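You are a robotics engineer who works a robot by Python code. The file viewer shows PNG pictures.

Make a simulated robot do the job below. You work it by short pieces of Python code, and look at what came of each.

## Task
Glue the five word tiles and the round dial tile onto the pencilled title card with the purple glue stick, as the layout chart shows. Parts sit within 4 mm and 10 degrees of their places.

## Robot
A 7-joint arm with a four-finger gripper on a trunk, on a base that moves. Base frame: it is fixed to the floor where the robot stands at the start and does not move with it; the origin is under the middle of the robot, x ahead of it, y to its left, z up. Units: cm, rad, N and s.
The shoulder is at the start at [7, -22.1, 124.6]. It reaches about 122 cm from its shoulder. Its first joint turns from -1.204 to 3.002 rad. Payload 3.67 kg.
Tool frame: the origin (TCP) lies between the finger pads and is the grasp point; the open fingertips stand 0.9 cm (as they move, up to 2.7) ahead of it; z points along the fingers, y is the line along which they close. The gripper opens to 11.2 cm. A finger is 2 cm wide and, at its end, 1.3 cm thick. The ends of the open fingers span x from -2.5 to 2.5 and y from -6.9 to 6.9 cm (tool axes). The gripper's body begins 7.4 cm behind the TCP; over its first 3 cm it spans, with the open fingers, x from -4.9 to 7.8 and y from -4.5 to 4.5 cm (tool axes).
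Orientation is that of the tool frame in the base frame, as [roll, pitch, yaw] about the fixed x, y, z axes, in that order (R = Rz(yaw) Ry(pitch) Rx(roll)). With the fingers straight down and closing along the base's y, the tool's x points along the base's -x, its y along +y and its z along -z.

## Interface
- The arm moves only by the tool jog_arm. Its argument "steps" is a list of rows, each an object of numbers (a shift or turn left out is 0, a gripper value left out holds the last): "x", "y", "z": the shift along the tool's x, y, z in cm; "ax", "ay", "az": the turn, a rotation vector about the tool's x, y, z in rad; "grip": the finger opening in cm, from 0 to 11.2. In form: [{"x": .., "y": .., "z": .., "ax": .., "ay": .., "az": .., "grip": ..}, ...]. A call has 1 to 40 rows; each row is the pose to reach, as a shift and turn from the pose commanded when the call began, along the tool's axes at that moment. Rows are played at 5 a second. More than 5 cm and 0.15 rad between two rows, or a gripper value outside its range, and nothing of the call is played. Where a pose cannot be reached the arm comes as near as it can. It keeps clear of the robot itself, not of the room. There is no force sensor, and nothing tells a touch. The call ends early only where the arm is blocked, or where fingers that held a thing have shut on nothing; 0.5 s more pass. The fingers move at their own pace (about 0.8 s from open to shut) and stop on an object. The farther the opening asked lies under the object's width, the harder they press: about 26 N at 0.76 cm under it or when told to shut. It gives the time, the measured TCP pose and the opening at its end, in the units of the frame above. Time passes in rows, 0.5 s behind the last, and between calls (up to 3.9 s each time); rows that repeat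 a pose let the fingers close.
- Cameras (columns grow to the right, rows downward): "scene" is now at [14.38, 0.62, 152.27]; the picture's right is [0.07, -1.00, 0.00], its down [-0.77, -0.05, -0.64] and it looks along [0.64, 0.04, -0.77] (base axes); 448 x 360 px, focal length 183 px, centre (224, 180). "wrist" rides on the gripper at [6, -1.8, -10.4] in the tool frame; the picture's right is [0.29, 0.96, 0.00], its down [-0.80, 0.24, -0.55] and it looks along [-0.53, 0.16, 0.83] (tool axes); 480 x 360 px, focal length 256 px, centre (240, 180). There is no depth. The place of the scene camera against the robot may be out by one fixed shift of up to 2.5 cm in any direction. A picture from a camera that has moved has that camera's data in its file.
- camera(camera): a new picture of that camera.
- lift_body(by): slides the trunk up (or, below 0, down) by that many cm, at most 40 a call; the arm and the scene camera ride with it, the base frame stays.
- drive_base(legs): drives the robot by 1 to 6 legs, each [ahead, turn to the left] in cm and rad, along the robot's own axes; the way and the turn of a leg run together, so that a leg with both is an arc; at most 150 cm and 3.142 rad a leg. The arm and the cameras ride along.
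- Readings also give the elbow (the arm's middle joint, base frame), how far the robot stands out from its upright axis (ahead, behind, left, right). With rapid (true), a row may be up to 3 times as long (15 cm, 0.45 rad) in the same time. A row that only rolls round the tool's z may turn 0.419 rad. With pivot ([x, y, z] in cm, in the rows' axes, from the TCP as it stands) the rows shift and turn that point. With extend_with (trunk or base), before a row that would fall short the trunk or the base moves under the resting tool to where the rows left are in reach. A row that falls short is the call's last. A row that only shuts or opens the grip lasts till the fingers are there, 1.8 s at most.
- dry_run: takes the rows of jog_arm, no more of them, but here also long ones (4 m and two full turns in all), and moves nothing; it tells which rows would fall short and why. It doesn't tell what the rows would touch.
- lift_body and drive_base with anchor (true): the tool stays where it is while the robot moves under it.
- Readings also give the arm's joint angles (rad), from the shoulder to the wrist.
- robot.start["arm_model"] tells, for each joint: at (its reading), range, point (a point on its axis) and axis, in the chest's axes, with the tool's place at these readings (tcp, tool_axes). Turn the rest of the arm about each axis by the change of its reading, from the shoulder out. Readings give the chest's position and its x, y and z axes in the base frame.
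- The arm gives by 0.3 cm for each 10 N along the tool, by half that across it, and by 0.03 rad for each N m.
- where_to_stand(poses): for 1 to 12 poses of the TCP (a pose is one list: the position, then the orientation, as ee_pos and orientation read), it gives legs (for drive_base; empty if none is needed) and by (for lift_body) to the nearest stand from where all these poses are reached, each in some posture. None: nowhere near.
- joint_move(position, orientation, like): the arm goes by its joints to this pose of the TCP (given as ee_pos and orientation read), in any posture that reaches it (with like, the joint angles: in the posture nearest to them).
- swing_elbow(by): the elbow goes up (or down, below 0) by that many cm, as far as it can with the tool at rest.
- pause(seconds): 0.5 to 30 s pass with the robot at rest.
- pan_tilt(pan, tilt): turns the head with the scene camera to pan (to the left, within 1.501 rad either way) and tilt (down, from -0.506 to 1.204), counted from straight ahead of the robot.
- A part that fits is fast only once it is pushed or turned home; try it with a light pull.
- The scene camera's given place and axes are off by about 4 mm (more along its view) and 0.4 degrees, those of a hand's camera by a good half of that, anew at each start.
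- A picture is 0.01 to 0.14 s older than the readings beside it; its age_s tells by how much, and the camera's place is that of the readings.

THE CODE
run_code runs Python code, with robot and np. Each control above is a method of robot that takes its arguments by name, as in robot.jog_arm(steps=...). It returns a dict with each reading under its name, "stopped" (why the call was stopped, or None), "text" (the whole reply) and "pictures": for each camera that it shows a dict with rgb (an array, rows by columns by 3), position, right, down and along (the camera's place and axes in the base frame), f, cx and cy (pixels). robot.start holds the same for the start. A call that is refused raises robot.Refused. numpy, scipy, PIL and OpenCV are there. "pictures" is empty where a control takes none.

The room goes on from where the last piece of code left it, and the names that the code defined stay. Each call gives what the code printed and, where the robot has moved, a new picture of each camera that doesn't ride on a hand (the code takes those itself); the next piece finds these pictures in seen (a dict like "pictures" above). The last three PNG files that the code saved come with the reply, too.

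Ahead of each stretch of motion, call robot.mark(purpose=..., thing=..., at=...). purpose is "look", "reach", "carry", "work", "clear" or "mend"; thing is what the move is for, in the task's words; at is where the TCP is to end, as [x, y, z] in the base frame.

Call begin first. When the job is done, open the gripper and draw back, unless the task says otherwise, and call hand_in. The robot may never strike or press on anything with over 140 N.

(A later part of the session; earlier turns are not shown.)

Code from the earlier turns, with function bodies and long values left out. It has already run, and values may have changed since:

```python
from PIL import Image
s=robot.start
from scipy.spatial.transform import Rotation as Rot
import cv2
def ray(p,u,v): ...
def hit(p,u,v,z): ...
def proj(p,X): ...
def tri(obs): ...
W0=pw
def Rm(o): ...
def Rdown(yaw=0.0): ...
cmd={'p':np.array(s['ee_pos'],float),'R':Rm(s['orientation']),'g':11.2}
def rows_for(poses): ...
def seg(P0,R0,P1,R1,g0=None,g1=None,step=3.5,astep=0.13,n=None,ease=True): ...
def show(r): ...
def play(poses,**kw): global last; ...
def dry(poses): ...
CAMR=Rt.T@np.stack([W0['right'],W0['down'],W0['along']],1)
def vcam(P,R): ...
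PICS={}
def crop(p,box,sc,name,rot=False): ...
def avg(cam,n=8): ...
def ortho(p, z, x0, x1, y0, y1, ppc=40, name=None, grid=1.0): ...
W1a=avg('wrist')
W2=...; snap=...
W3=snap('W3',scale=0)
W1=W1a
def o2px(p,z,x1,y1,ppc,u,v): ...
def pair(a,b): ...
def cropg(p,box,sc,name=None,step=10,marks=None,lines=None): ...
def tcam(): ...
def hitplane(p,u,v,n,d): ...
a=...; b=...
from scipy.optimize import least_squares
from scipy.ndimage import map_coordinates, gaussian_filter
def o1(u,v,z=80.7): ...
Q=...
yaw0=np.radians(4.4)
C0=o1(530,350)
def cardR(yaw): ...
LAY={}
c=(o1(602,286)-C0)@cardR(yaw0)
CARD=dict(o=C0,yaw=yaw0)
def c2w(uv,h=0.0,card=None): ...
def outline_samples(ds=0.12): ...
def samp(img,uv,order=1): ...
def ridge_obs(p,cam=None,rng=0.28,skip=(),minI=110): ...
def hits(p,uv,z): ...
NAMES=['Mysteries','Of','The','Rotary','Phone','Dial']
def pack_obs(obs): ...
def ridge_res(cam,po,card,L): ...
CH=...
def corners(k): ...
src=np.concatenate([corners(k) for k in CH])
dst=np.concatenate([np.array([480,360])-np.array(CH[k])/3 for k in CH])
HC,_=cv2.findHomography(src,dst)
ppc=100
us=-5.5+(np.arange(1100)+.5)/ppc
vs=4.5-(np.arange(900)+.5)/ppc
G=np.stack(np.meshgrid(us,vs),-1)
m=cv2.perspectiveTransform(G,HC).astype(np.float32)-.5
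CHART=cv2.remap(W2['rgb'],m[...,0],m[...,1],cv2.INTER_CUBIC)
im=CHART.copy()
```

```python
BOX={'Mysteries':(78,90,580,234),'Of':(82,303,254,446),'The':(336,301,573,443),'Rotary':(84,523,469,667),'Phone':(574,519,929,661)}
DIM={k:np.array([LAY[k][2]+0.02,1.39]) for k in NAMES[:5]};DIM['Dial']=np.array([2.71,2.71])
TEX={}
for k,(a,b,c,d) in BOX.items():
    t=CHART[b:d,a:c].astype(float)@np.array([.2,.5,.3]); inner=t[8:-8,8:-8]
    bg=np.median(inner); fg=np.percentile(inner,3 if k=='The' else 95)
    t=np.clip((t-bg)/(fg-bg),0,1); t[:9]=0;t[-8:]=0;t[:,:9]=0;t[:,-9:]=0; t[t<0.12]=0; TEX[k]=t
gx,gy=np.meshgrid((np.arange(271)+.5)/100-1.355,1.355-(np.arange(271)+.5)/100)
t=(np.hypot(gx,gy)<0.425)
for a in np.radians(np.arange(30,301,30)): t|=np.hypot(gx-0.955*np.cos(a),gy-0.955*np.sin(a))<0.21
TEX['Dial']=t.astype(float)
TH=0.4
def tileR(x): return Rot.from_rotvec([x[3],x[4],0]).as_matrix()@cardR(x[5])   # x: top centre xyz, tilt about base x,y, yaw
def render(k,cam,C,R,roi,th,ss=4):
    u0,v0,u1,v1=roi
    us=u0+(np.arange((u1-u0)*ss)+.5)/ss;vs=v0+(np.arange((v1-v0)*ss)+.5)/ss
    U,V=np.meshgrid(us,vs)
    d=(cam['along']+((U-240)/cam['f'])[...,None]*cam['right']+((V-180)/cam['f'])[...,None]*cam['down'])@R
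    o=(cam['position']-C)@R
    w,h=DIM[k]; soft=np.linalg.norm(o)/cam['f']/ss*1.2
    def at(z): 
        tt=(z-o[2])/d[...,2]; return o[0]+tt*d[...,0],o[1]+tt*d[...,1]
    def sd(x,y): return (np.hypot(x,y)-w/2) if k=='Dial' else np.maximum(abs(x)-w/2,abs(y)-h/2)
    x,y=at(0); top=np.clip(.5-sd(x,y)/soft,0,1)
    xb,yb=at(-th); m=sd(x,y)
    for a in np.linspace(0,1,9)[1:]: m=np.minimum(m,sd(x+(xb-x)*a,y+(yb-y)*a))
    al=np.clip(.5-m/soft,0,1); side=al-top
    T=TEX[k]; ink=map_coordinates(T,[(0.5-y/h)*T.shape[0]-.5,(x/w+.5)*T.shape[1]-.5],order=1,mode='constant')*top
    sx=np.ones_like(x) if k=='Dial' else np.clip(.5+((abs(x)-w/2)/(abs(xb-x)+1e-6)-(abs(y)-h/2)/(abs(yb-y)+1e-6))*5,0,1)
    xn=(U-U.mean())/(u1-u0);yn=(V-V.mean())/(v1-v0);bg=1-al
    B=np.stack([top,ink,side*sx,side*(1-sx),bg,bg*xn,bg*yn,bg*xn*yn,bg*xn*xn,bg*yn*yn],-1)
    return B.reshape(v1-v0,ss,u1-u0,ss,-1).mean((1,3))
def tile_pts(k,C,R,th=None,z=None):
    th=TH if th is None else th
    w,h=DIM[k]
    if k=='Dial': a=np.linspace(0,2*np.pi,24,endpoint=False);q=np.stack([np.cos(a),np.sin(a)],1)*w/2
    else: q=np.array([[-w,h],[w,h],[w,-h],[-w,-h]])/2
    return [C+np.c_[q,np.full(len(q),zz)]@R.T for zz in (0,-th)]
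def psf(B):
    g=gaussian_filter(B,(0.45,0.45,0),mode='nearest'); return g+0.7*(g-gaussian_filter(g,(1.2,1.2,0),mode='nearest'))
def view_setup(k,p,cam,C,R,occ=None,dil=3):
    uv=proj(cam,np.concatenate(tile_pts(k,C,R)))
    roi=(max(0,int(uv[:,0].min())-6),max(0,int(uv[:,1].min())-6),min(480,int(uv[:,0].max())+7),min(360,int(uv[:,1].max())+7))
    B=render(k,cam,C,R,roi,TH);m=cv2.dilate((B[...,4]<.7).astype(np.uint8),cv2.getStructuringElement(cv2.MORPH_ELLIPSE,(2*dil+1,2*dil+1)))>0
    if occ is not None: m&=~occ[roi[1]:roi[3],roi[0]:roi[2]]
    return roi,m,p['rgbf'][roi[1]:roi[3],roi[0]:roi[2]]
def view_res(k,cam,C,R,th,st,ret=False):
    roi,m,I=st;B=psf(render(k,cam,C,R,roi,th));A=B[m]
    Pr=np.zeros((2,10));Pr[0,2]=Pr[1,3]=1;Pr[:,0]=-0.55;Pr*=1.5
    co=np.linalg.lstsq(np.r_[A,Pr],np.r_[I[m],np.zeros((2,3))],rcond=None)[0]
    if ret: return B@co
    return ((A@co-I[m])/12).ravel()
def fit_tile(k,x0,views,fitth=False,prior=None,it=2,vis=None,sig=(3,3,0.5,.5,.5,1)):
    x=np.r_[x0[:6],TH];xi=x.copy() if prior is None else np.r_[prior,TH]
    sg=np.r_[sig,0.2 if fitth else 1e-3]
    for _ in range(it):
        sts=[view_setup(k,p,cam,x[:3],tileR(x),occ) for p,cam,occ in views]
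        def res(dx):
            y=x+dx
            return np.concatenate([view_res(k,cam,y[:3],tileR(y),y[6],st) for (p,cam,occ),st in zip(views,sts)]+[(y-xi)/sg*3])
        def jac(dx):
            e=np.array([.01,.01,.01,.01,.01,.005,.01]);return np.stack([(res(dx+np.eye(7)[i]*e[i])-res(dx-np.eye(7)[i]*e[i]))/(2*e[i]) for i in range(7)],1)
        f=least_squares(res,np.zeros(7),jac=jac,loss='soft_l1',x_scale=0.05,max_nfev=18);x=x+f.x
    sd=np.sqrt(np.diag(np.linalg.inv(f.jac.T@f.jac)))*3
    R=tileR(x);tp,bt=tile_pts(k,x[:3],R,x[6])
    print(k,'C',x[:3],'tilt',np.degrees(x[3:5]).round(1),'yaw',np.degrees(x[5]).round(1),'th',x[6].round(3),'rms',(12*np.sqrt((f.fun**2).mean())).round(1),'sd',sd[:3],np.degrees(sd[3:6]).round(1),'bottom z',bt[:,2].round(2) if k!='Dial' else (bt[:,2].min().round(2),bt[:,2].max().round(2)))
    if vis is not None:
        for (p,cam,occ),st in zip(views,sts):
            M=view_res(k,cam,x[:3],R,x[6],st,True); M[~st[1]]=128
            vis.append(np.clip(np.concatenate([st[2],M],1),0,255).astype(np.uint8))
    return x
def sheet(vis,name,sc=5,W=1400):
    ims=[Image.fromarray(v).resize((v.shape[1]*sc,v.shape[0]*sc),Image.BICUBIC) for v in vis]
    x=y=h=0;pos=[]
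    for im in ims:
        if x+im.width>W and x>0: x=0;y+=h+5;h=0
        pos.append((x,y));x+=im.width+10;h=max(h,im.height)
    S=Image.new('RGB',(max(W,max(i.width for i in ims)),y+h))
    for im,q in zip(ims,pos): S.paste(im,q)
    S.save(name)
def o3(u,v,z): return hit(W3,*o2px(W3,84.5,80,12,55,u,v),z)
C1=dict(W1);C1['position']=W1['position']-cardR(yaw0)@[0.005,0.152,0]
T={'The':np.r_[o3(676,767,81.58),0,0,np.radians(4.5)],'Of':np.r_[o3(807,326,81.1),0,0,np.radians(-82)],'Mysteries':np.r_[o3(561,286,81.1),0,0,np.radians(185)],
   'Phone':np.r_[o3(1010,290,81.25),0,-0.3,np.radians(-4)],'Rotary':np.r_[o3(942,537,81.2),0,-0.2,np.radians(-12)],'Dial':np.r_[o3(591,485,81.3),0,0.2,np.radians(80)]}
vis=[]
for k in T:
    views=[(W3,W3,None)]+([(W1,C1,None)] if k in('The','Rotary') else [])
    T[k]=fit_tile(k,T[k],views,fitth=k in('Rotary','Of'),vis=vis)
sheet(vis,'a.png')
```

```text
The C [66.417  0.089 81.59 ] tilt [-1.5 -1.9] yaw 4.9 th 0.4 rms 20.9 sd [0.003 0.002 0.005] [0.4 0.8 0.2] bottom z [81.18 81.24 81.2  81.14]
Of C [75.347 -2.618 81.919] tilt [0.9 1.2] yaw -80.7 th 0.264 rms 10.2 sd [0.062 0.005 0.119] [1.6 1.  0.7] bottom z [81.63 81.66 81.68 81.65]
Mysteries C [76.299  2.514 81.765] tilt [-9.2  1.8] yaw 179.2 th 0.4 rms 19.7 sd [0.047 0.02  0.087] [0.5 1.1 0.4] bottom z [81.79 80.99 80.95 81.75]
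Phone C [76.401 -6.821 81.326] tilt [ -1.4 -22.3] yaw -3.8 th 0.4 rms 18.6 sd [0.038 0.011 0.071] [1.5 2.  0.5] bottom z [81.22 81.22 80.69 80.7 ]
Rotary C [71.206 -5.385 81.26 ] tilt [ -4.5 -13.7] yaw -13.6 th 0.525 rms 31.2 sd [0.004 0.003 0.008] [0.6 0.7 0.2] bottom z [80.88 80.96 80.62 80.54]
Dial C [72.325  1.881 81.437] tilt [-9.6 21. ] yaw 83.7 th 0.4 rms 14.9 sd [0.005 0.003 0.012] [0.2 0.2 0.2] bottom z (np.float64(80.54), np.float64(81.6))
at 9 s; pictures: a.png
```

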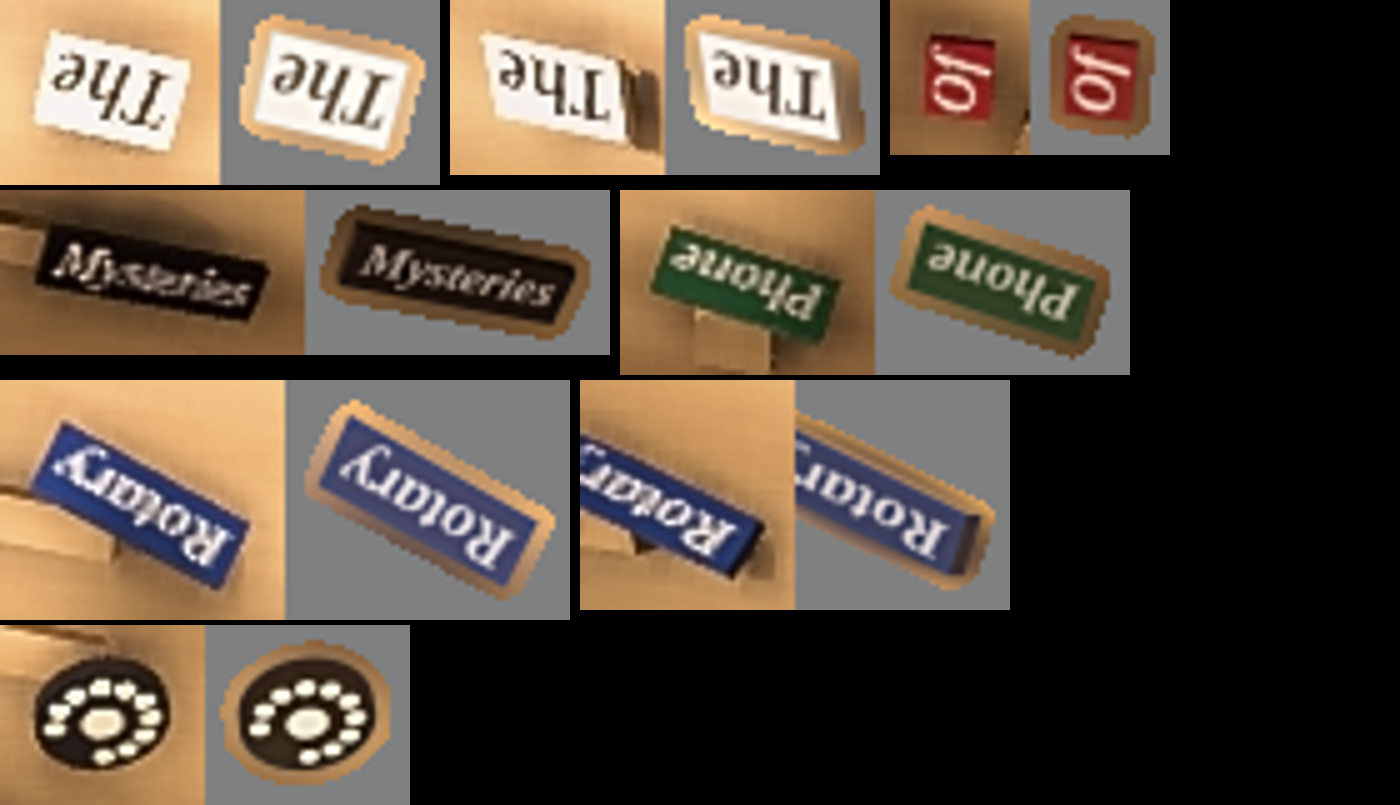

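```python
DIM0={k:v.copy() for k,v in DIM.items()}
BLUR=0
def view_res(k,cam,C,R,th,st,ret=False):
    roi,m,I=st;B=psf(render(k,cam,C,R,roi,th))
    if BLUR: B=gaussian_filter(B,(BLUR,BLUR,0),mode='nearest');I=gaussian_filter(I,(BLUR,BLUR,0),mode='nearest')
    A=B[m]
    Pr=np.zeros((7,10));Pr[0,2]=Pr[1,3]=1;Pr[:2,0]=-0.55;Pr*=1.5
    for i in range(5):Pr[2+i,5+i]=0.5
    co=np.linalg.lstsq(np.r_[A,Pr],np.r_[I[m],np.zeros((7,3))],rcond=None)[0]
    if ret: return B@co
    return ((A@co-I[m])/20).ravel()
def fit_tile(k,x0,views,fitth=False,prior=None,blurs=(1.5,0.6),vis=None,sig=(3,3,0.5,.5,.5,1),quiet=False,floor=None):
    global BLUR
    x=np.r_[x0[:6],TH];xi=x.copy() if prior is None else np.r_[prior[:6],TH]
    sg=np.r_[sig,0.2 if fitth else 1e-2]
    for BLUR in blurs:
        sts=[view_setup(k,p,cam,x[:3],tileR(x),occ) for p,cam,occ in views]
        def res(y):
            ex=[] if floor is None else [[(tile_pts(k,y[:3],tileR(y),y[6])[1][:,2].min()-floor)/0.01]]
            return np.concatenate([view_res(k,cam,y[:3],tileR(y),y[6],st) for (p,cam,occ),st in zip(views,sts)]+[(y-xi)/sg*3]+ex)
        e=np.array([.01,.01,.01,.01,.01,.005,.01]);lam=1e-3;r=res(x)
        for it in range(14):
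            J=np.stack([(res(x+np.eye(7)[i]*e[i])-res(x-np.eye(7)[i]*e[i]))/(2*e[i]) for i in range(7)],1);H=J.T@J
            for _ in range(6):
                dx=-np.linalg.solve(H+lam*np.diag(np.diag(H)),J.T@r);r2=res(x+dx)
                if r2@r2<r@r: break
                lam*=6
            else: break
            x=x+dx;imp=1-(r2@r2)/(r@r);r=r2;lam/=5
            if imp<2e-4:break
    sd=np.sqrt(np.diag(np.linalg.inv(H)))*3
    R=tileR(x);tp,bt=tile_pts(k,x[:3],R,x[6])
    if not quiet: print(k,'C',x[:3],'tilt',np.degrees(x[3:5]).round(1),'yaw',np.degrees(x[5]).round(1),'th',x[6].round(3),'rms',(20*np.sqrt((r**2).mean())).round(2),'sd',sd[:3],np.degrees(sd[3:6]).round(1),'bottom z',bt[:,2].round(2) if k!='Dial' else np.array([bt[:,2].min(),bt[:,2].max()]))
    BLUR=0
    if vis is not None:
        for (p,cam,occ),st in zip(views,sts):
            M=view_res(k,cam,x[:3],R,x[6],st,True); M[~st[1]]=128
            vis.append(np.clip(np.concatenate([st[2],M],1),0,255).astype(np.uint8))
    return x
TH=0.3
import time;t0=time.time()
for mg in (0,0.04,0.08):
    DIM={k:v+mg for k,v in DIM0.items()};print('margin',mg)
    vis=[]
    for k in T:
        views=[(W3,W3,None)]+([(W1,C1,None)] if k in('The','Rotary') else [])
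        T[k]=fit_tile(k,T[k],views,fitth=k in('Rotary','Of','Dial','Mysteries'),vis=vis)
    if mg==0.04: sheet(vis,'a.png')
print(time.time()-t0)
```

```text
margin 0
The C [66.415  0.089 81.594] tilt [-1.  -1.8] yaw 4.8 th 0.299 rms 14.15 sd [0.003 0.003 0.007] [0.6 1.3 0.2] bottom z [81.29 81.34 81.3  81.25]
Of C [75.357 -2.617 81.903] tilt [0.7 1.3] yaw -80.5 th 0.275 rms 6.58 sd [0.116 0.01  0.225] [3.  1.9 1.3] bottom z [81.6  81.63 81.66 81.62]
Mysteries C [76.157  2.456 82.021] tilt [-10.6   1.3] yaw 178.5 th 0.372 rms 12.13 sd [0.083 0.036 0.149] [0.9 1.5 0.6] bottom z [82.13 81.21 81.18 82.1 ]
Phone C [76.315 -6.806 81.461] tilt [  0.2 -48.2] yaw -3.6 th 0.301 rms 11.35 sd [0.08  0.022 0.147] [2.2 2.6 0.4] bottom z [81.86 81.69 80.66 80.83]
Rotary C [71.207 -5.387 81.233] tilt [-11.1 -42.9] yaw -13.1 th 0.421 rms 16.42 sd [0.004 0.004 0.009] [0.5 0.9 0.2] bottom z [81.38 81.45 80.48 80.41]
Dial C [72.317  1.877 81.459] tilt [-9.8 21.1] yaw 83.7 th 0.416 rms 9.78 sd [0.008 0.005 0.021] [0.4 0.4 0.3] bottom z [80.542 81.611]
margin 0.04
The C [66.416  0.089 81.589] tilt [-0.1 -0.9] yaw 5.1 th 0.299 rms 13.49 sd [0.003 0.003 0.007] [0.5 1.2 0.2] bottom z [81.3  81.31 81.28 81.27]
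Of C [75.51  -2.608 81.6  ] tilt [0.7 2.4] yaw -80.7 th 0.267 rms 6.7 sd [0.122 0.011 0.239] [2.9 1.9 1.3] bottom z [81.29 81.35 81.38 81.31]
Mysteries C [76.201  2.474 81.941] tilt [-11.    3.2] yaw 178.0 th 0.354 rms 12.1 sd [0.077 0.033 0.141] [0.8 1.4 0.6] bottom z [82.11 81.14 81.07 82.04]
Phone C [76.449 -6.845 81.21 ] tilt [ -0.1 -50.7] yaw -3.6 th 0.3 rms 11.38 sd [0.078 0.022 0.143] [2.1 2.4 0.4] bottom z [81.66 81.49 80.38 80.55]
Rotary C [71.209 -5.389 81.226] tilt [-10.9 -45.7] yaw -13.0 th 0.379 rms 16.09 sd [0.004 0.004 0.009] [0.5 0.8 0.2] bottom z [81.48 81.5  80.46 80.43]
Dial C [72.406  1.927 81.219] tilt [-9.9 21.4] yaw 83.7 th 0.417 rms 9.83 sd [0.008 0.006 0.021] [0.4 0.4 0.3] bottom z [80.288 81.386]
margin 0.08
The C [66.417  0.087 81.582] tilt [0.8 1.3] yaw 5.3 th 0.299 rms 14.24 sd [0.003 0.003 0.007] [0.5 1.1 0.2] bottom z [81.29 81.25 81.28 81.32]
Of C [75.738 -2.597 81.151] tilt [0.8 2.9] yaw -80.7 th 0.27 rms 6.87 sd [0.121 0.011 0.236] [2.9 1.8 1.3] bottom z [80.82 80.91 80.94 80.85]
Mysteries C [76.336  2.531 81.693] tilt [-10.6   4.5] yaw 178.1 th 0.341 rms 12.13 sd [0.079 0.034 0.144] [0.8 1.4 0.6] bottom z [81.89 80.94 80.83 81.78]
Phone C [76.612 -6.892 80.908] tilt [ -0.8 -52.7] yaw -3.7 th 0.3 rms 11.38 sd [0.078 0.022 0.143] [2.1 2.2 0.4] bottom z [81.38 81.24 80.07 80.21]
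Rotary C [71.21  -5.391 81.223] tilt [-10.8 -48.6] yaw -13.0 th 0.361 rms 16.5 sd [0.004 0.004 0.009] [0.4 0.7 0.2] bottom z [81.56 81.54 80.42 80.44]
Dial C [72.529  1.995 80.888] tilt [-9.9 21.4] yaw 83.7 th 0.422 rms 9.87 sd [0.009 0.006 0.021] [0.4 0.4 0.3] bottom z [79.943 81.059]
16.86309838294983
at 9 s; pictures: a.png
```

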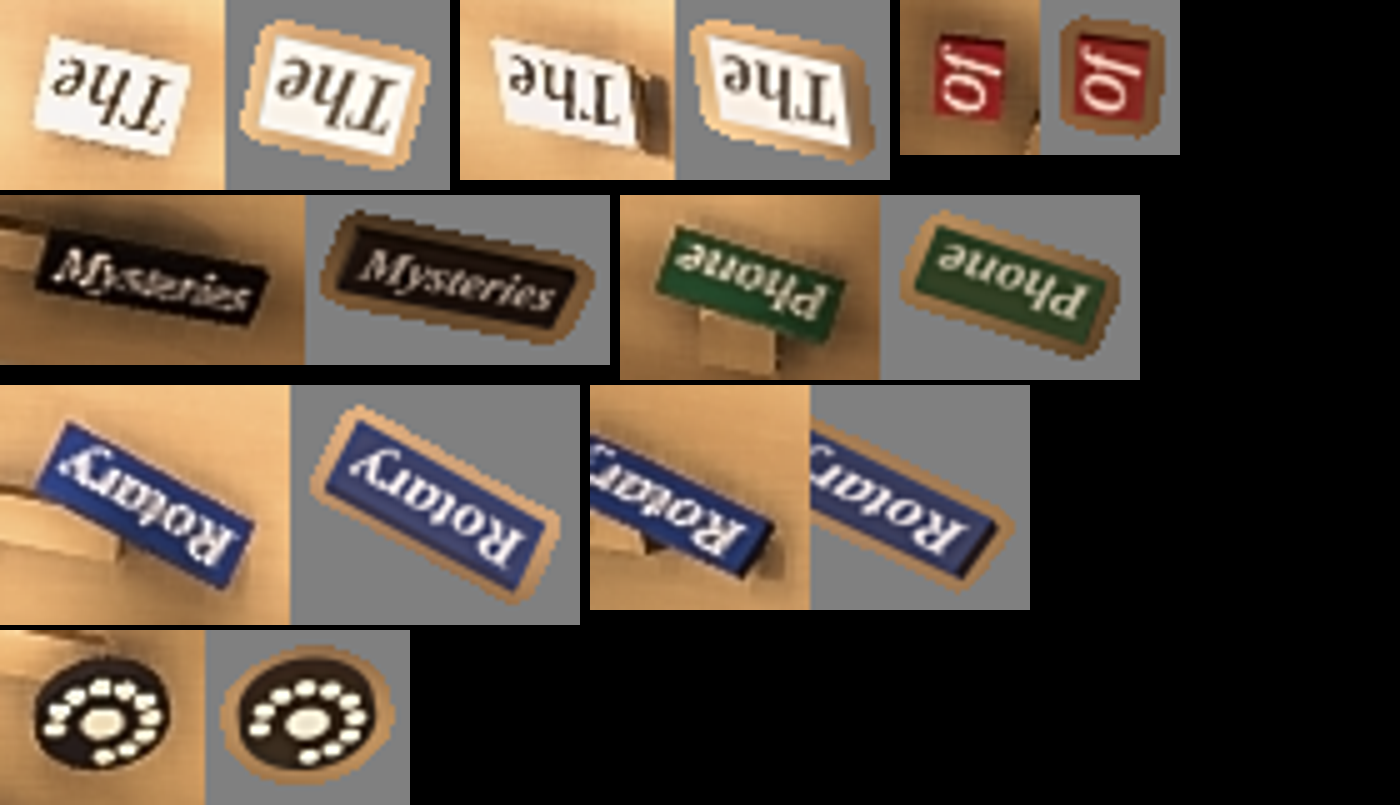

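```python
DIM={k:v+0.04 for k,v in DIM0.items()}
P=np.array([72.5,6,89.5]);R=Rdown(np.radians(-85.6))
print(proj(vcam(P,R),np.array([T[k][:3] for k in T]+[c2w(LAY[k][:2]) for k in ('Dial','Phone')])).round(0).tolist(),list(T))
print('chart foot',hit(W3,480-729/3,360-440/3,79.7),hit(W3,480-1088/3,360-519/3,79.7))
ps=seg(cmd['p'],cmd['R'],P,R,astep=0.145)
d=dry(ps)
if 'every row' in d['text']:
    robot.mark(purpose='look',thing='leaning tiles, on the way to the glue stick',at=P.tolist())
    play(ps)
    W4=snap('W4',scale=2.8);S4=snap('S4','scene',0)
    ortho(W4,80.7,62,82,-12,14,50,'b.png',2)
```

```text
[[144.0, 153.0], [240.0, 206.0], [269.0, 168.0], [233.0, 237.0], [186.0, 215.0], [224.0, 154.0], [268.0, 48.0], [221.0, 18.0]] ['The', 'Of', 'Mysteries', 'Phone', 'Rotary', 'Dial']
chart foot [85.023  2.972 79.7  ] [ 85.247 -12.329  79.7  ]
every row is in reach
t 11.8 pos [72.6, 5.95, 89.41] ori [-3.138, 0.005, 1.642] grip 11.2 stopped None
 joints [1.993, 0.119, 0.73, 1.67, -1.084, -0.822, 2.665] elbow [55.27, -25.94, 143.31] chest [0.05, -0.01, 124.55]
 meas-cmd [ 0.1  -0.05 -0.09] [-0.005  0.003 -0.006]
at 12 s; pictures: scene, W4.png, b.png
```

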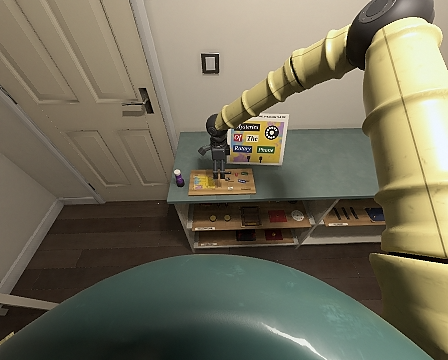

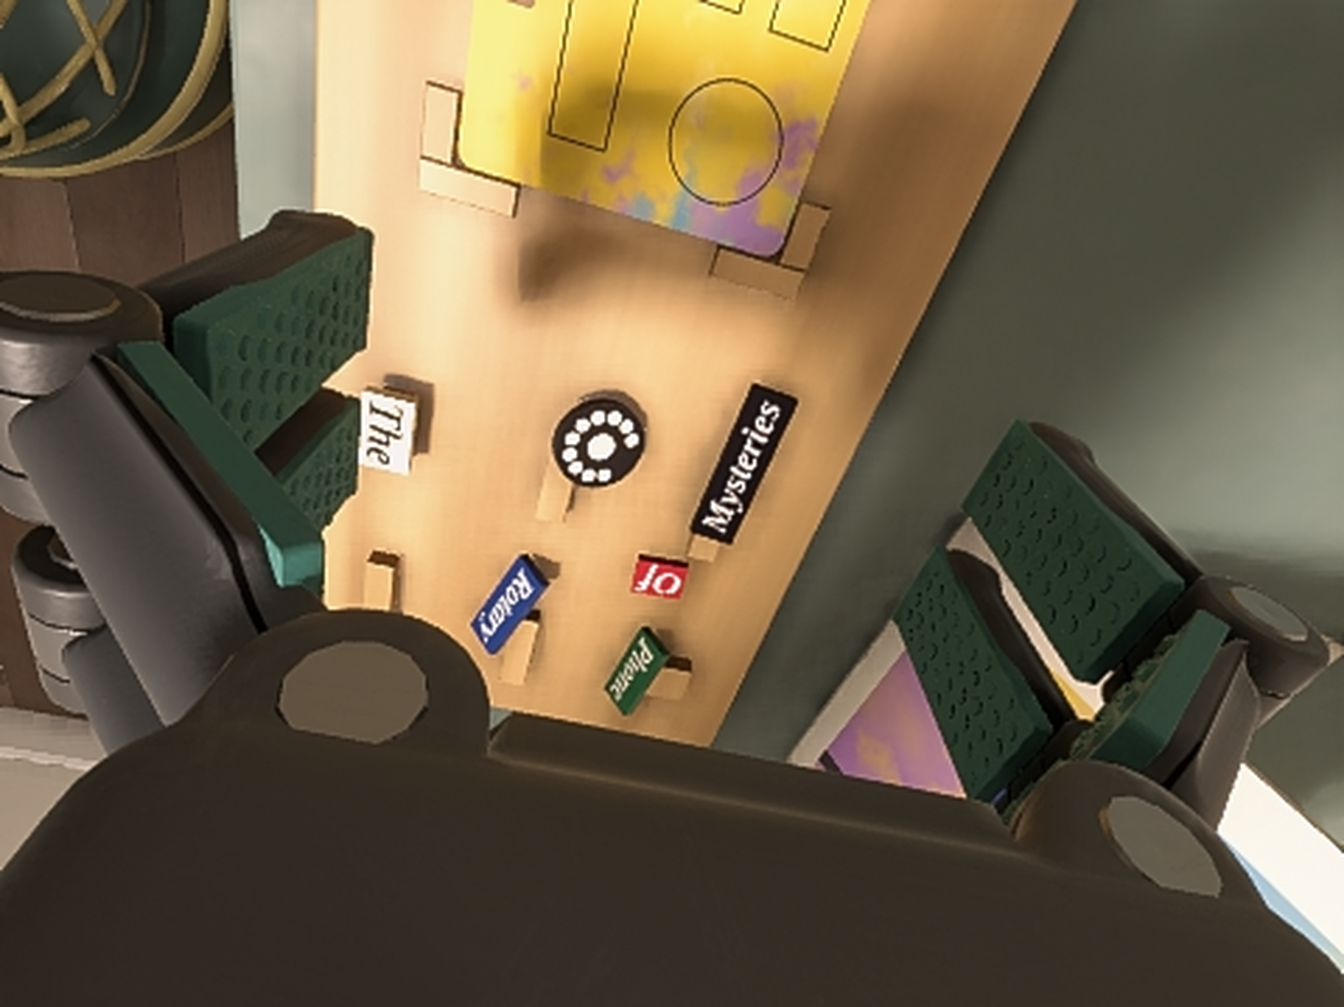

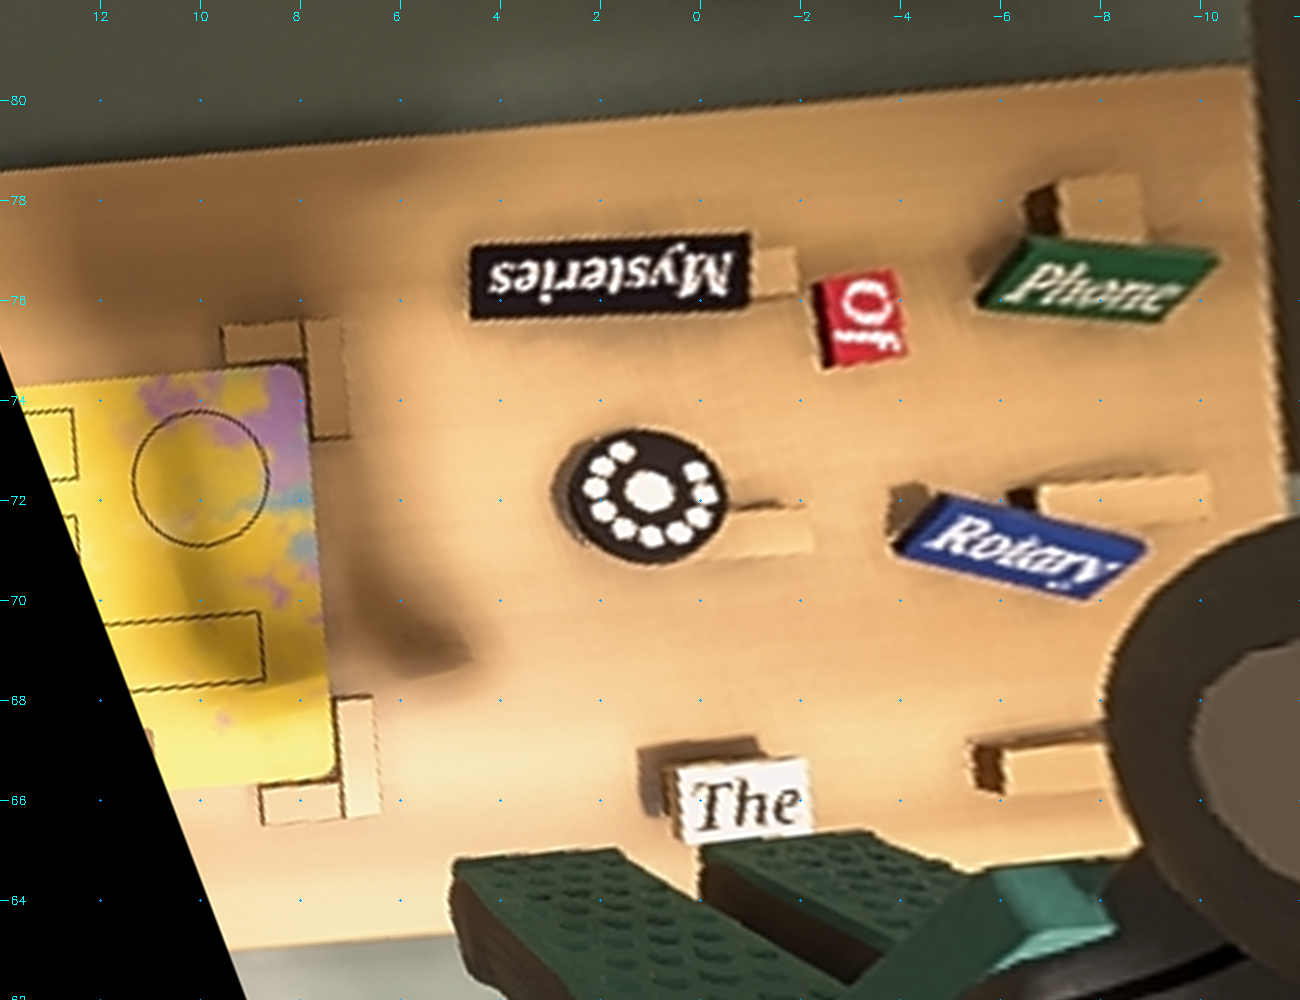

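```python
def camR(p):
    A=np.stack([p['right'],p['down'],p['along']],1);U,_,Vt=np.linalg.svd(A);return U@Vt
CAMP=np.array([5.97,-1.84,-10.37])
CAMR=Rot.from_matrix([Rm(PICS[k]['eo']).T@camR(PICS[k]) for k in ('W1','W2','W3','W4')]+[Rm(s['orientation']).T@camR(W0)]).mean().as_matrix()
MOUNT=np.zeros(6)
def mcam(P,R,m=None):
    m=MOUNT if m is None else m
    A=R@Rot.from_rotvec(m[3:]).as_matrix()@CAMR
    return dict(position=np.asarray(P)+R@(CAMP+m[:3]),right=A[:,0],down=A[:,1],along=A[:,2],f=256.2,cx=240.,cy=180.)
def tool_meas(p):
    R1=Rm(p['eo']);R2=camR(p)@CAMR.T;R=Rot.from_matrix([R1,R2]).mean().as_matrix()
    return (p['ee']+p['position']-R@CAMP)/2,R
for k in ('W1','W2','W3','W4'):
    q=PICS[k];P_,R_=tool_meas(q);print(k,q['ee']-q['cmdp'],q['position']-R_@CAMP-q['cmdp'],Rot.from_matrix(Rm(q['eo'])@q['cmdR'].T).as_rotvec(),Rot.from_matrix(camR(q)@CAMR.T@q['cmdR'].T).as_rotvec())
def shifted(cam,d): c=dict(cam);c['position']=cam['position']+np.asarray(d);return c
# finger mask of the open hand
OCC_OPEN=np.zeros((360,480),np.uint8)
for poly in ([(0,93),(50,97),(94,79),(99,73),(122,75),(135,82),(133,126),(130,176),(118,192),(118,217),(150,221),(178,254),(317,283),(316,220),(342,180),(362,148),(372,149),(392,158),(395,168),(430,204),(480,215),(480,360),(0,360)],):
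    cv2.fillPoly(OCC_OPEN,[np.array(poly,np.int32)],1)
OCC_OPEN=cv2.dilate(OCC_OPEN,np.ones((3,3),np.uint8))>0
def clean(ob,occ):
    o2=cv2.dilate(occ.astype(np.uint8),np.ones((5,5),np.uint8))>0
    return [o for o in ob if not o2[int(o[2][1]),int(o[2][0])]]
d4=c2w(LAY['Dial'][:2])-[82-479/50,14-201/50,80.7];C4=shifted(W4,d4)
W4['po']=pack_obs(clean(ridge_obs(W4,C4,minI=80),OCC_OPEN));W3['po']=pack_obs(clean(ridge_obs(W3,shifted(W3,[.15,0,0])),OCC_OPEN));W1['po']=pack_obs(clean(ridge_obs(W1),OCC_OPEN))
T['Of'][:3]=[75.75,-2.6,81.0];T['Mysteries'][:3]=[76.5,2.6,81.35]
def quad(k,x):
    w,h=DIM[k]*(0.7 if k=='Dial' else 1);return x[:3]+np.array([[-w,h,0],[w,h,0],[w,-h,0],[-w,-h,0]])/2@tileR(x).T
vis=[]
for nm,cam,ks in (('W1',C1,['The','Rotary']),('W3',W3,NAMES),('W4',shifted(W4,d4+[-.1,0.1,0]),NAMES)):
    q=PICS[nm];q['tq']={}
    for k in ks:
        x=fit_tile(k,T[k],[(q,cam,OCC_OPEN)],vis=vis,sig=(3,3,.3,.15,.15,1),quiet=True);q['tq'][k]=proj(cam,quad(k,x))
sheet(vis,'a.png',4)
FT=np.array([[362.8,150.3],[343.3,181],[334,196],[318.3,221],[132.8,83.3],[130.8,124.7],[128.8,144],[127.7,175]])
def BA(names,tiles,fixmount=False,verbose=True):
    global MOUNT
    n=len(names);tm=[tool_meas(PICS[k]) for k in names];L0=np.array([LAY[k] for k in NAMES])
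    x0=np.r_[MOUNT,CARD['o'],CARD['yaw'],1.0,5.6,0.95,np.zeros(6*n),np.concatenate([T[k][:6] for k in tiles]+[[]])]
    def un(x):
        card=dict(o=x[6:9],yaw=x[9]);poses=[(tm[i][0]+x[13+6*i:16+6*i],Rot.from_rotvec(x[16+6*i:19+6*i]).as_matrix()@tm[i][1]) for i in range(n)]
        return card,poses,{k:x[13+6*n+6*j:19+6*n+6*j] for j,k in enumerate(tiles)}
    def res(x,parts=False):
        card,poses,tl=un(x);r={}
        r['prior']=np.r_[x[:3]/0.22,x[3:6]/0.004,(x[11]-5.6)/0.08,(x[12]-.95)/.1,(x[13:13+6*n].reshape(n,6)/[.05,.05,.05,.0014,.0014,.0014]).ravel()]
        F=np.array([[a+b*x[12],y*x[11],0.9] for y in(1,-1) for a,b in((1.5,1),(1.5,-1),(-1.5,1),(-1.5,-1))])
        r['fing']=(proj(mcam([0,0,0],np.eye(3),x[:6]),F)-FT).ravel()/0.9
        for nm,(P,R) in zip(names,poses):
            q=PICS[nm];cam=mcam(P,R,x[:6])
            if q.get('po') is not None: r[nm+'r']=ridge_res(cam,q['po'],card,L0*x[10])/0.045
            for k,uv in q.get('tq',{}).items():
                if k in tl: r[nm+k]=(proj(cam,quad(k,tl[k]))-uv).ravel()/0.3
        return r if parts else np.concatenate(list(r.values()))
    f=least_squares(res,x0,loss='soft_l1',f_scale=1.5,x_scale='jac');x=f.x;sd=np.sqrt(np.diag(np.linalg.pinv(f.jac.T@f.jac)))
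    card,poses,tl=un(x);MOUNT=x[:6].copy();CARD.update(card)
    for k in NAMES: LAY[k]=LAY[k]*x[10]
    for nm,(P,R) in zip(names,poses): PICS[nm]['tool']=(P,R);PICS[nm]['cam']=mcam(P,R)
    for k in tl: T[k]=np.r_[tl[k],TH]
    print('mount',x[:6],'sd',sd[:6]);print('card',x[6:9],np.degrees(x[9]),'sd',sd[6:9],'scale etc',x[10:13])
    if verbose:
        print(x[13:13+6*n].reshape(n,6));print({k:round(float(np.sqrt((v**2).mean())),2) for k,v in res(x,True).items()})
        for k in tl: print(k,T[k][:3],np.degrees(T[k][3:6]).round(1))
BA(['W1','W3','W4'],NAMES)
vis=[]
for k in NAMES:
    fit_tile(k,T[k],[(PICS[n],PICS[n]['cam'],OCC_OPEN) for n in ('W1','W3','W4') if k in PICS[n]['tq']],fitth=True,vis=vis,blurs=(0.6,))
cropg(W4,(120,125,295,265),8,'b.png')
```

```text
W1 [-0.18  0.01  0.18] [-0.095 -0.095  0.096] [ 0.003  0.003 -0.001] [ 0.002 -0.     0.001]
W2 [-0.01 -0.05 -0.12] [ 0.059 -0.    -0.234] [-0.     0.004  0.   ] [-0.001  0.004  0.   ]
W3 [-0.07 -0.1   0.11] [-0.095 -0.28   0.071] [-0.004 -0.004  0.002] [-0.002 -0.002  0.002]
W4 [ 0.1  -0.05 -0.09] [ 0.175 -0.038 -0.067] [-0.005  0.003 -0.006] [-0.005  0.003 -0.006]
mount [ 0.336 -0.093 -0.244  0.002  0.002  0.002] sd [0.045 0.036 0.072 0.002 0.002 0.002]
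card [69.925 12.937 80.894] 4.365930525905643 sd [0.048 0.038 0.092] scale etc [1.001 5.608 0.968]
[[-0.001  0.001 -0.005  0.     0.    -0.001]
 [-0.018 -0.011 -0.029 -0.001  0.    -0.001]
 [ 0.02   0.01   0.036  0.    -0.     0.011]]
{'prior': 1.61, 'fing': 0.36, 'W1r': 0.63, 'W1The': 0.29, 'W1Rotary': 0.2, 'W3r': 0.46, 'W3Mysteries': 0.37, 'W3Of': 0.22, 'W3The': 0.24, 'W3Rotary': 0.3, 'W3Phone': 0.58, 'W3Dial': 0.34, 'W4r': 0.36, 'W4Mysteries': 0.22, 'W4Of': 0.2, 'W4The': 0.14, 'W4Rotary': 0.24, 'W4Phone': 0.2, 'W4Dial': 0.27}
Mysteries [76.194  2.496 81.526] [ -8.3   3.2 179.8]
Of [75.478 -2.714 81.171] [  0.   -0.5 -81.1]
The [66.048 -0.003 81.876] [-0.3 -0.7  4.9]
Rotary [70.817 -5.486 81.527] [-10.9 -45.1 -13. ]
Phone [76.021 -6.944 81.55 ] [ -2.8 -49.9  -4. ]
Dial [71.97   1.769 81.668] [-9.4 21.9 83.4]
Mysteries C [76.195  2.499 81.531] tilt [-8.3  3.6] yaw 179.7 th 0.353 rms 13.57 sd [0.004 0.004 0.008] [0.2 0.7 0.1] bottom z [81.59 80.86 80.77 81.51]
Of C [75.478 -2.713 81.175] tilt [-0.  -0.5] yaw -81.1 th 0.311 rms 8.04 sd [0.007 0.01  0.016] [1.2 1.  0.7] bottom z [80.87 80.86 80.86 80.87]
The C [66.048 -0.008 81.874] tilt [-0. -1.] yaw 4.9 th 0.226 rms 13.36 sd [0.003 0.003 0.005] [0.4 0.9 0.2] bottom z [81.66 81.66 81.64 81.63]
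Rotary C [70.814 -5.487 81.526] tilt [-10.7 -45.6] yaw -13.1 th 0.404 rms 17.49 sd [0.003 0.003 0.006] [0.3 0.5 0.1] bottom z [81.77 81.78 80.73 80.72]
Phone C [76.018 -6.942 81.56 ] tilt [ -2.5 -49.7] yaw -4.0 th 0.379 rms 12.42 sd [0.006 0.006 0.011] [0.5 1.2 0.3] bottom z [81.89 81.83 80.74 80.8 ]
Dial C [71.973  1.77  81.669] tilt [-9.3 22.2] yaw 83.5 th 0.378 rms 12.66 sd [0.002 0.002 0.004] [0.2 0.2 0.1] bottom z [80.763 81.884]
at 12 s; pictures: a.png, b.png
```

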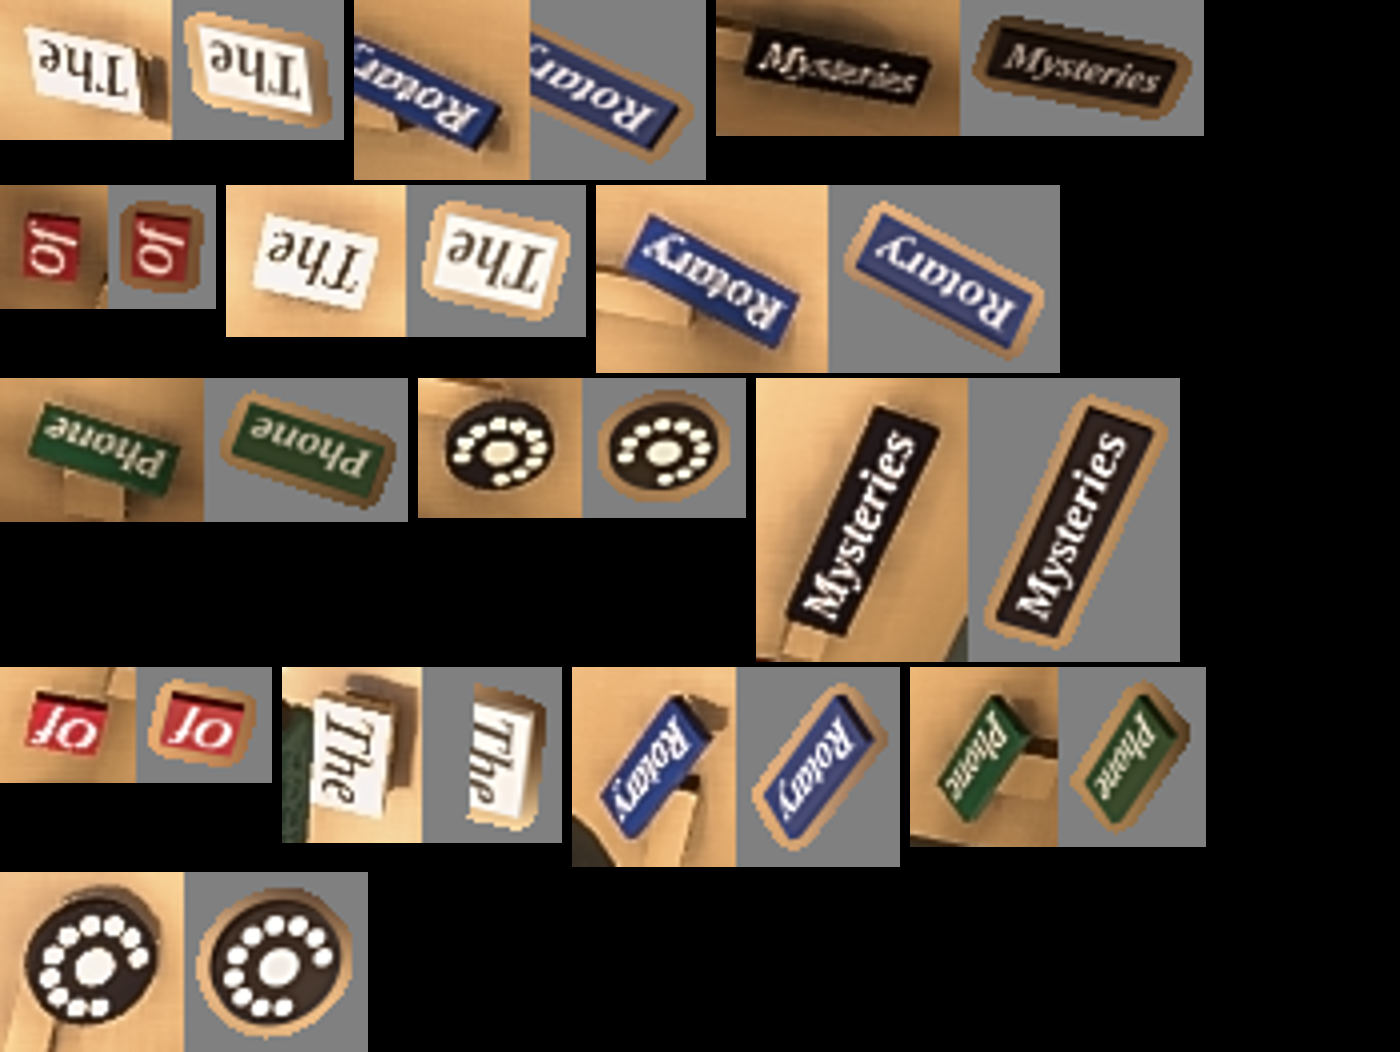

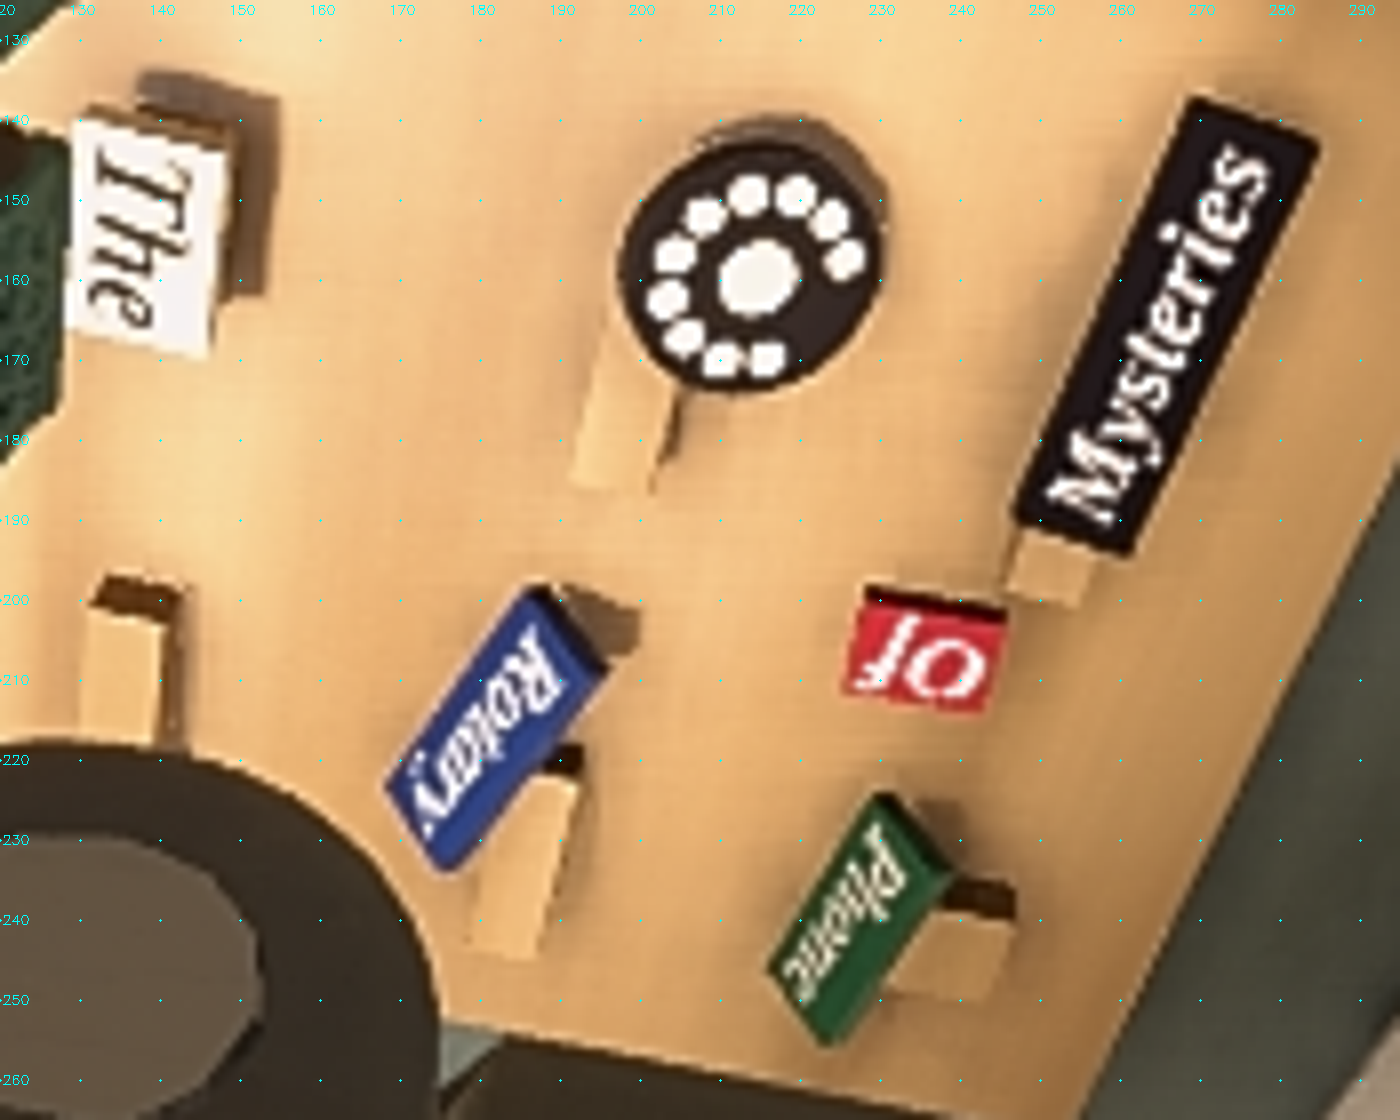

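```python
import inspect
def tool_meas(p):
    R1=Rm(p['eo']);R2=camR(p)@CAMR.T;R=Rot.from_matrix([R1,R2]).mean().as_matrix();P=(p['ee']+p['position']-R@CAMP)/2
    if p.get('contact'): return P,R
    return (P+p['cmdp'])/2,Rot.from_matrix([R,p['cmdR']]).mean().as_matrix()
def BA(names,tiles,verbose=True):
    global MOUNT
    n=len(names);tm=[tool_meas(PICS[k]) for k in names];L0=np.array([LAY[k] for k in NAMES])
    x0=np.r_[MOUNT,CARD['o'],CARD['yaw'],1.0,5.6,0.95,np.zeros(6*n),np.concatenate([T[k][:6] for k in tiles]+[[]])]
    def un(x):
        card=dict(o=x[6:9],yaw=x[9]);poses=[(tm[i][0]+x[13+6*i:16+6*i],Rot.from_rotvec(x[16+6*i:19+6*i]).as_matrix()@tm[i][1]) for i in range(n)]
        return card,poses,{k:x[13+6*n+6*j:19+6*n+6*j] for j,k in enumerate(tiles)}
    def res(x,parts=False):
        card,poses,tl=un(x);r={}
        r['prior']=np.r_[x[:3]/0.22,x[3:6]/0.004,(x[11]-5.6)/0.08,(x[12]-.95)/.1,(x[13:13+6*n].reshape(n,6)/[.06,.06,.06,.003,.003,.004]).ravel()]
        F=np.array([[a+b*x[12],y*x[11],0.9] for y in(1,-1) for a,b in((1.5,1),(1.5,-1),(-1.5,1),(-1.5,-1))])
        r['fing']=(proj(mcam([0,0,0],np.eye(3),x[:6]),F)-FT).ravel()/0.9
        for nm,(P,R) in zip(names,poses):
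            q=PICS[nm];cam=mcam(P,R,x[:6])
            if q.get('po') is not None: r[nm+'r']=ridge_res(cam,q['po'],card,L0*x[10])/0.045
            for k,uv in q.get('tq',{}).items():
                if k in tl: r[nm+k]=(proj(cam,quad(k,tl[k]))-uv).ravel()/0.25
        return r if parts else np.concatenate(list(r.values()))
    f=least_squares(res,x0,loss='soft_l1',f_scale=1.5,x_scale='jac');x=f.x;sd=np.sqrt(np.diag(np.linalg.pinv(f.jac.T@f.jac)))
    card,poses,tl=un(x);MOUNT=x[:6].copy();CARD.update(card)
    for k in NAMES: LAY[k]=LAY[k]*x[10]
    for nm,(P,R) in zip(names,poses):
        q=PICS[nm];q['tool']=(P,R);q['cam']=mcam(P,R);print(nm,'true-cmd',P-q['cmdp'],Rot.from_matrix(R@q['cmdR'].T).as_rotvec())
    for k in tl: T[k]=np.r_[tl[k],TH]
    print('mount',x[:6],'sd',sd[:6]);print('card',x[6:9],np.degrees(x[9]),'sd',sd[6:9],'scale etc',x[10:13])
    if verbose:
        print({k:round(float(np.sqrt((v**2).mean())),2) for k,v in res(x,True).items()})
        for k in tl: print(k,T[k][:3],np.degrees(T[k][3:6]).round(1))
TH=0.33
BA(['W1','W3','W4'],NAMES)
tc=mcam([0,0,0],np.eye(3))
for uv in [(132.8,83.3),(127,81),(121,77),(110,75.3),(99,75.5),(95,81),(52,99),(74,116.5)]: print(uv,hitplane(tc,*uv,[1,0,0],2.46))
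# table height from its front edge
for z in (79.4,79.7,80,80.3):
    a=hit(W1['cam'],908/2.5,98/2.5,z);b=hit(W1['cam'],515/2.5,0,z);c=hit(W4['cam'],233/2.8,100/2.8,z);d_=hit(W3['cam'],480-0/3,360-950/3,z)
    print(z,[(round(float(((q-CARD['o'])@cardR(CARD['yaw']))[1]),2)) for q in (a,b,c,d_)])
def circ(c,r,z): a=np.linspace(0,2*np.pi,48,endpoint=False);return np.c_[c[0]+r*np.cos(a),c[1]+r*np.sin(a),np.full(48,z)]
def fitcirc(X):
    f=least_squares(lambda x:np.hypot(X[:,0]-x[0],X[:,1]-x[1])-x[2],np.r_[X[:,:2].mean(0),1.5]);return f.x
base=[(272,119),(273.5,113.5),(277,108.5),(282,104.8),(290,103),(296,104.3),(300.5,107.5)]
top=[(289,156),(291,149),(297,143),(305,140.7),(313,142.5),(318,150),(316.5,158),(310,164),(301,166),(292.5,163)]
hb=fitcirc(hits(W1['cam'],base,80));print('holder base',hb)
for z in (87,88,89,90,91): print(z,fitcirc(hits(W1['cam'],top,z)))
cropg(W3,(430,125,480,195),14,'a.png',lines=[proj(W3['cam'],circ(hb,hb[2],z)) for z in (80,82.5)])
```

```text
W1 true-cmd [-0.09  -0.007  0.076] [ 0.002  0.001 -0.003]
W3 true-cmd [-0.075 -0.118  0.055] [-0.006 -0.001 -0.001]
W4 true-cmd [ 0.132 -0.014 -0.056] [-0.002 -0.001  0.005]
mount [ 0.345 -0.106 -0.247  0.001  0.001  0.002] sd [0.049 0.044 0.08  0.002 0.002 0.002]
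card [69.945 12.983 80.921] 4.25981301661112 sd [0.064 0.046 0.099] scale etc [0.998 5.612 0.969]
{'prior': 0.72, 'fing': 0.36, 'W1r': 0.63, 'W1The': 0.29, 'W1Rotary': 0.28, 'W3r': 0.46, 'W3Mysteries': 0.41, 'W3Of': 0.22, 'W3The': 0.3, 'W3Rotary': 0.3, 'W3Phone': 0.64, 'W3Dial': 0.44, 'W4r': 0.35, 'W4Mysteries': 0.22, 'W4Of': 0.19, 'W4The': 0.15, 'W4Rotary': 0.31, 'W4Phone': 0.23, 'W4Dial': 0.39}
Mysteries [76.197  2.547 81.539] [ -8.2   3.2 179.7]
Of [75.48  -2.656 81.173] [  0.2  -0.7 -81.1]
The [66.06   0.073 81.87 ] [ 0.  -0.9  4.9]
Rotary [70.82  -5.421 81.505] [-10.7 -45.2 -13.1]
Phone [76.021 -6.888 81.54 ] [ -2.7 -50.1  -4.1]
Dial [71.975  1.832 81.681] [-9.4 22.  83.3]
(132.8, 83.3) [ 2.46  -5.63   0.911]
(127, 81) [ 2.46  -5.901  0.987]
(121, 77) [ 2.46  -6.262  1.279]
(110, 75.3) [ 2.46  -6.647  1.079]
(99, 75.5) [ 2.46  -6.915  0.656]
(95, 81) [ 2.46  -6.733 -0.099]
(52, 99) [ 2.46  -6.847 -2.654]
(74, 116.5) [ 2.46  -5.83  -3.394]
79.4 [-10.39, -10.22, -9.95, -10.19]
79.7 [-10.38, -10.22, -9.8, -10.17]
80 [-10.38, -10.22, -9.66, -10.14]
80.3 [-10.38, -10.22, -9.51, -10.12]
holder base [68.675 25.021  1.986]
87 [69.631 25.966  1.493]
88 [69.207 25.547  1.43 ]
89 [68.784 25.128  1.367]
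90 [68.361 24.709  1.304]
91 [67.938 24.29   1.241]
at 12 s; pictures: a.png
```

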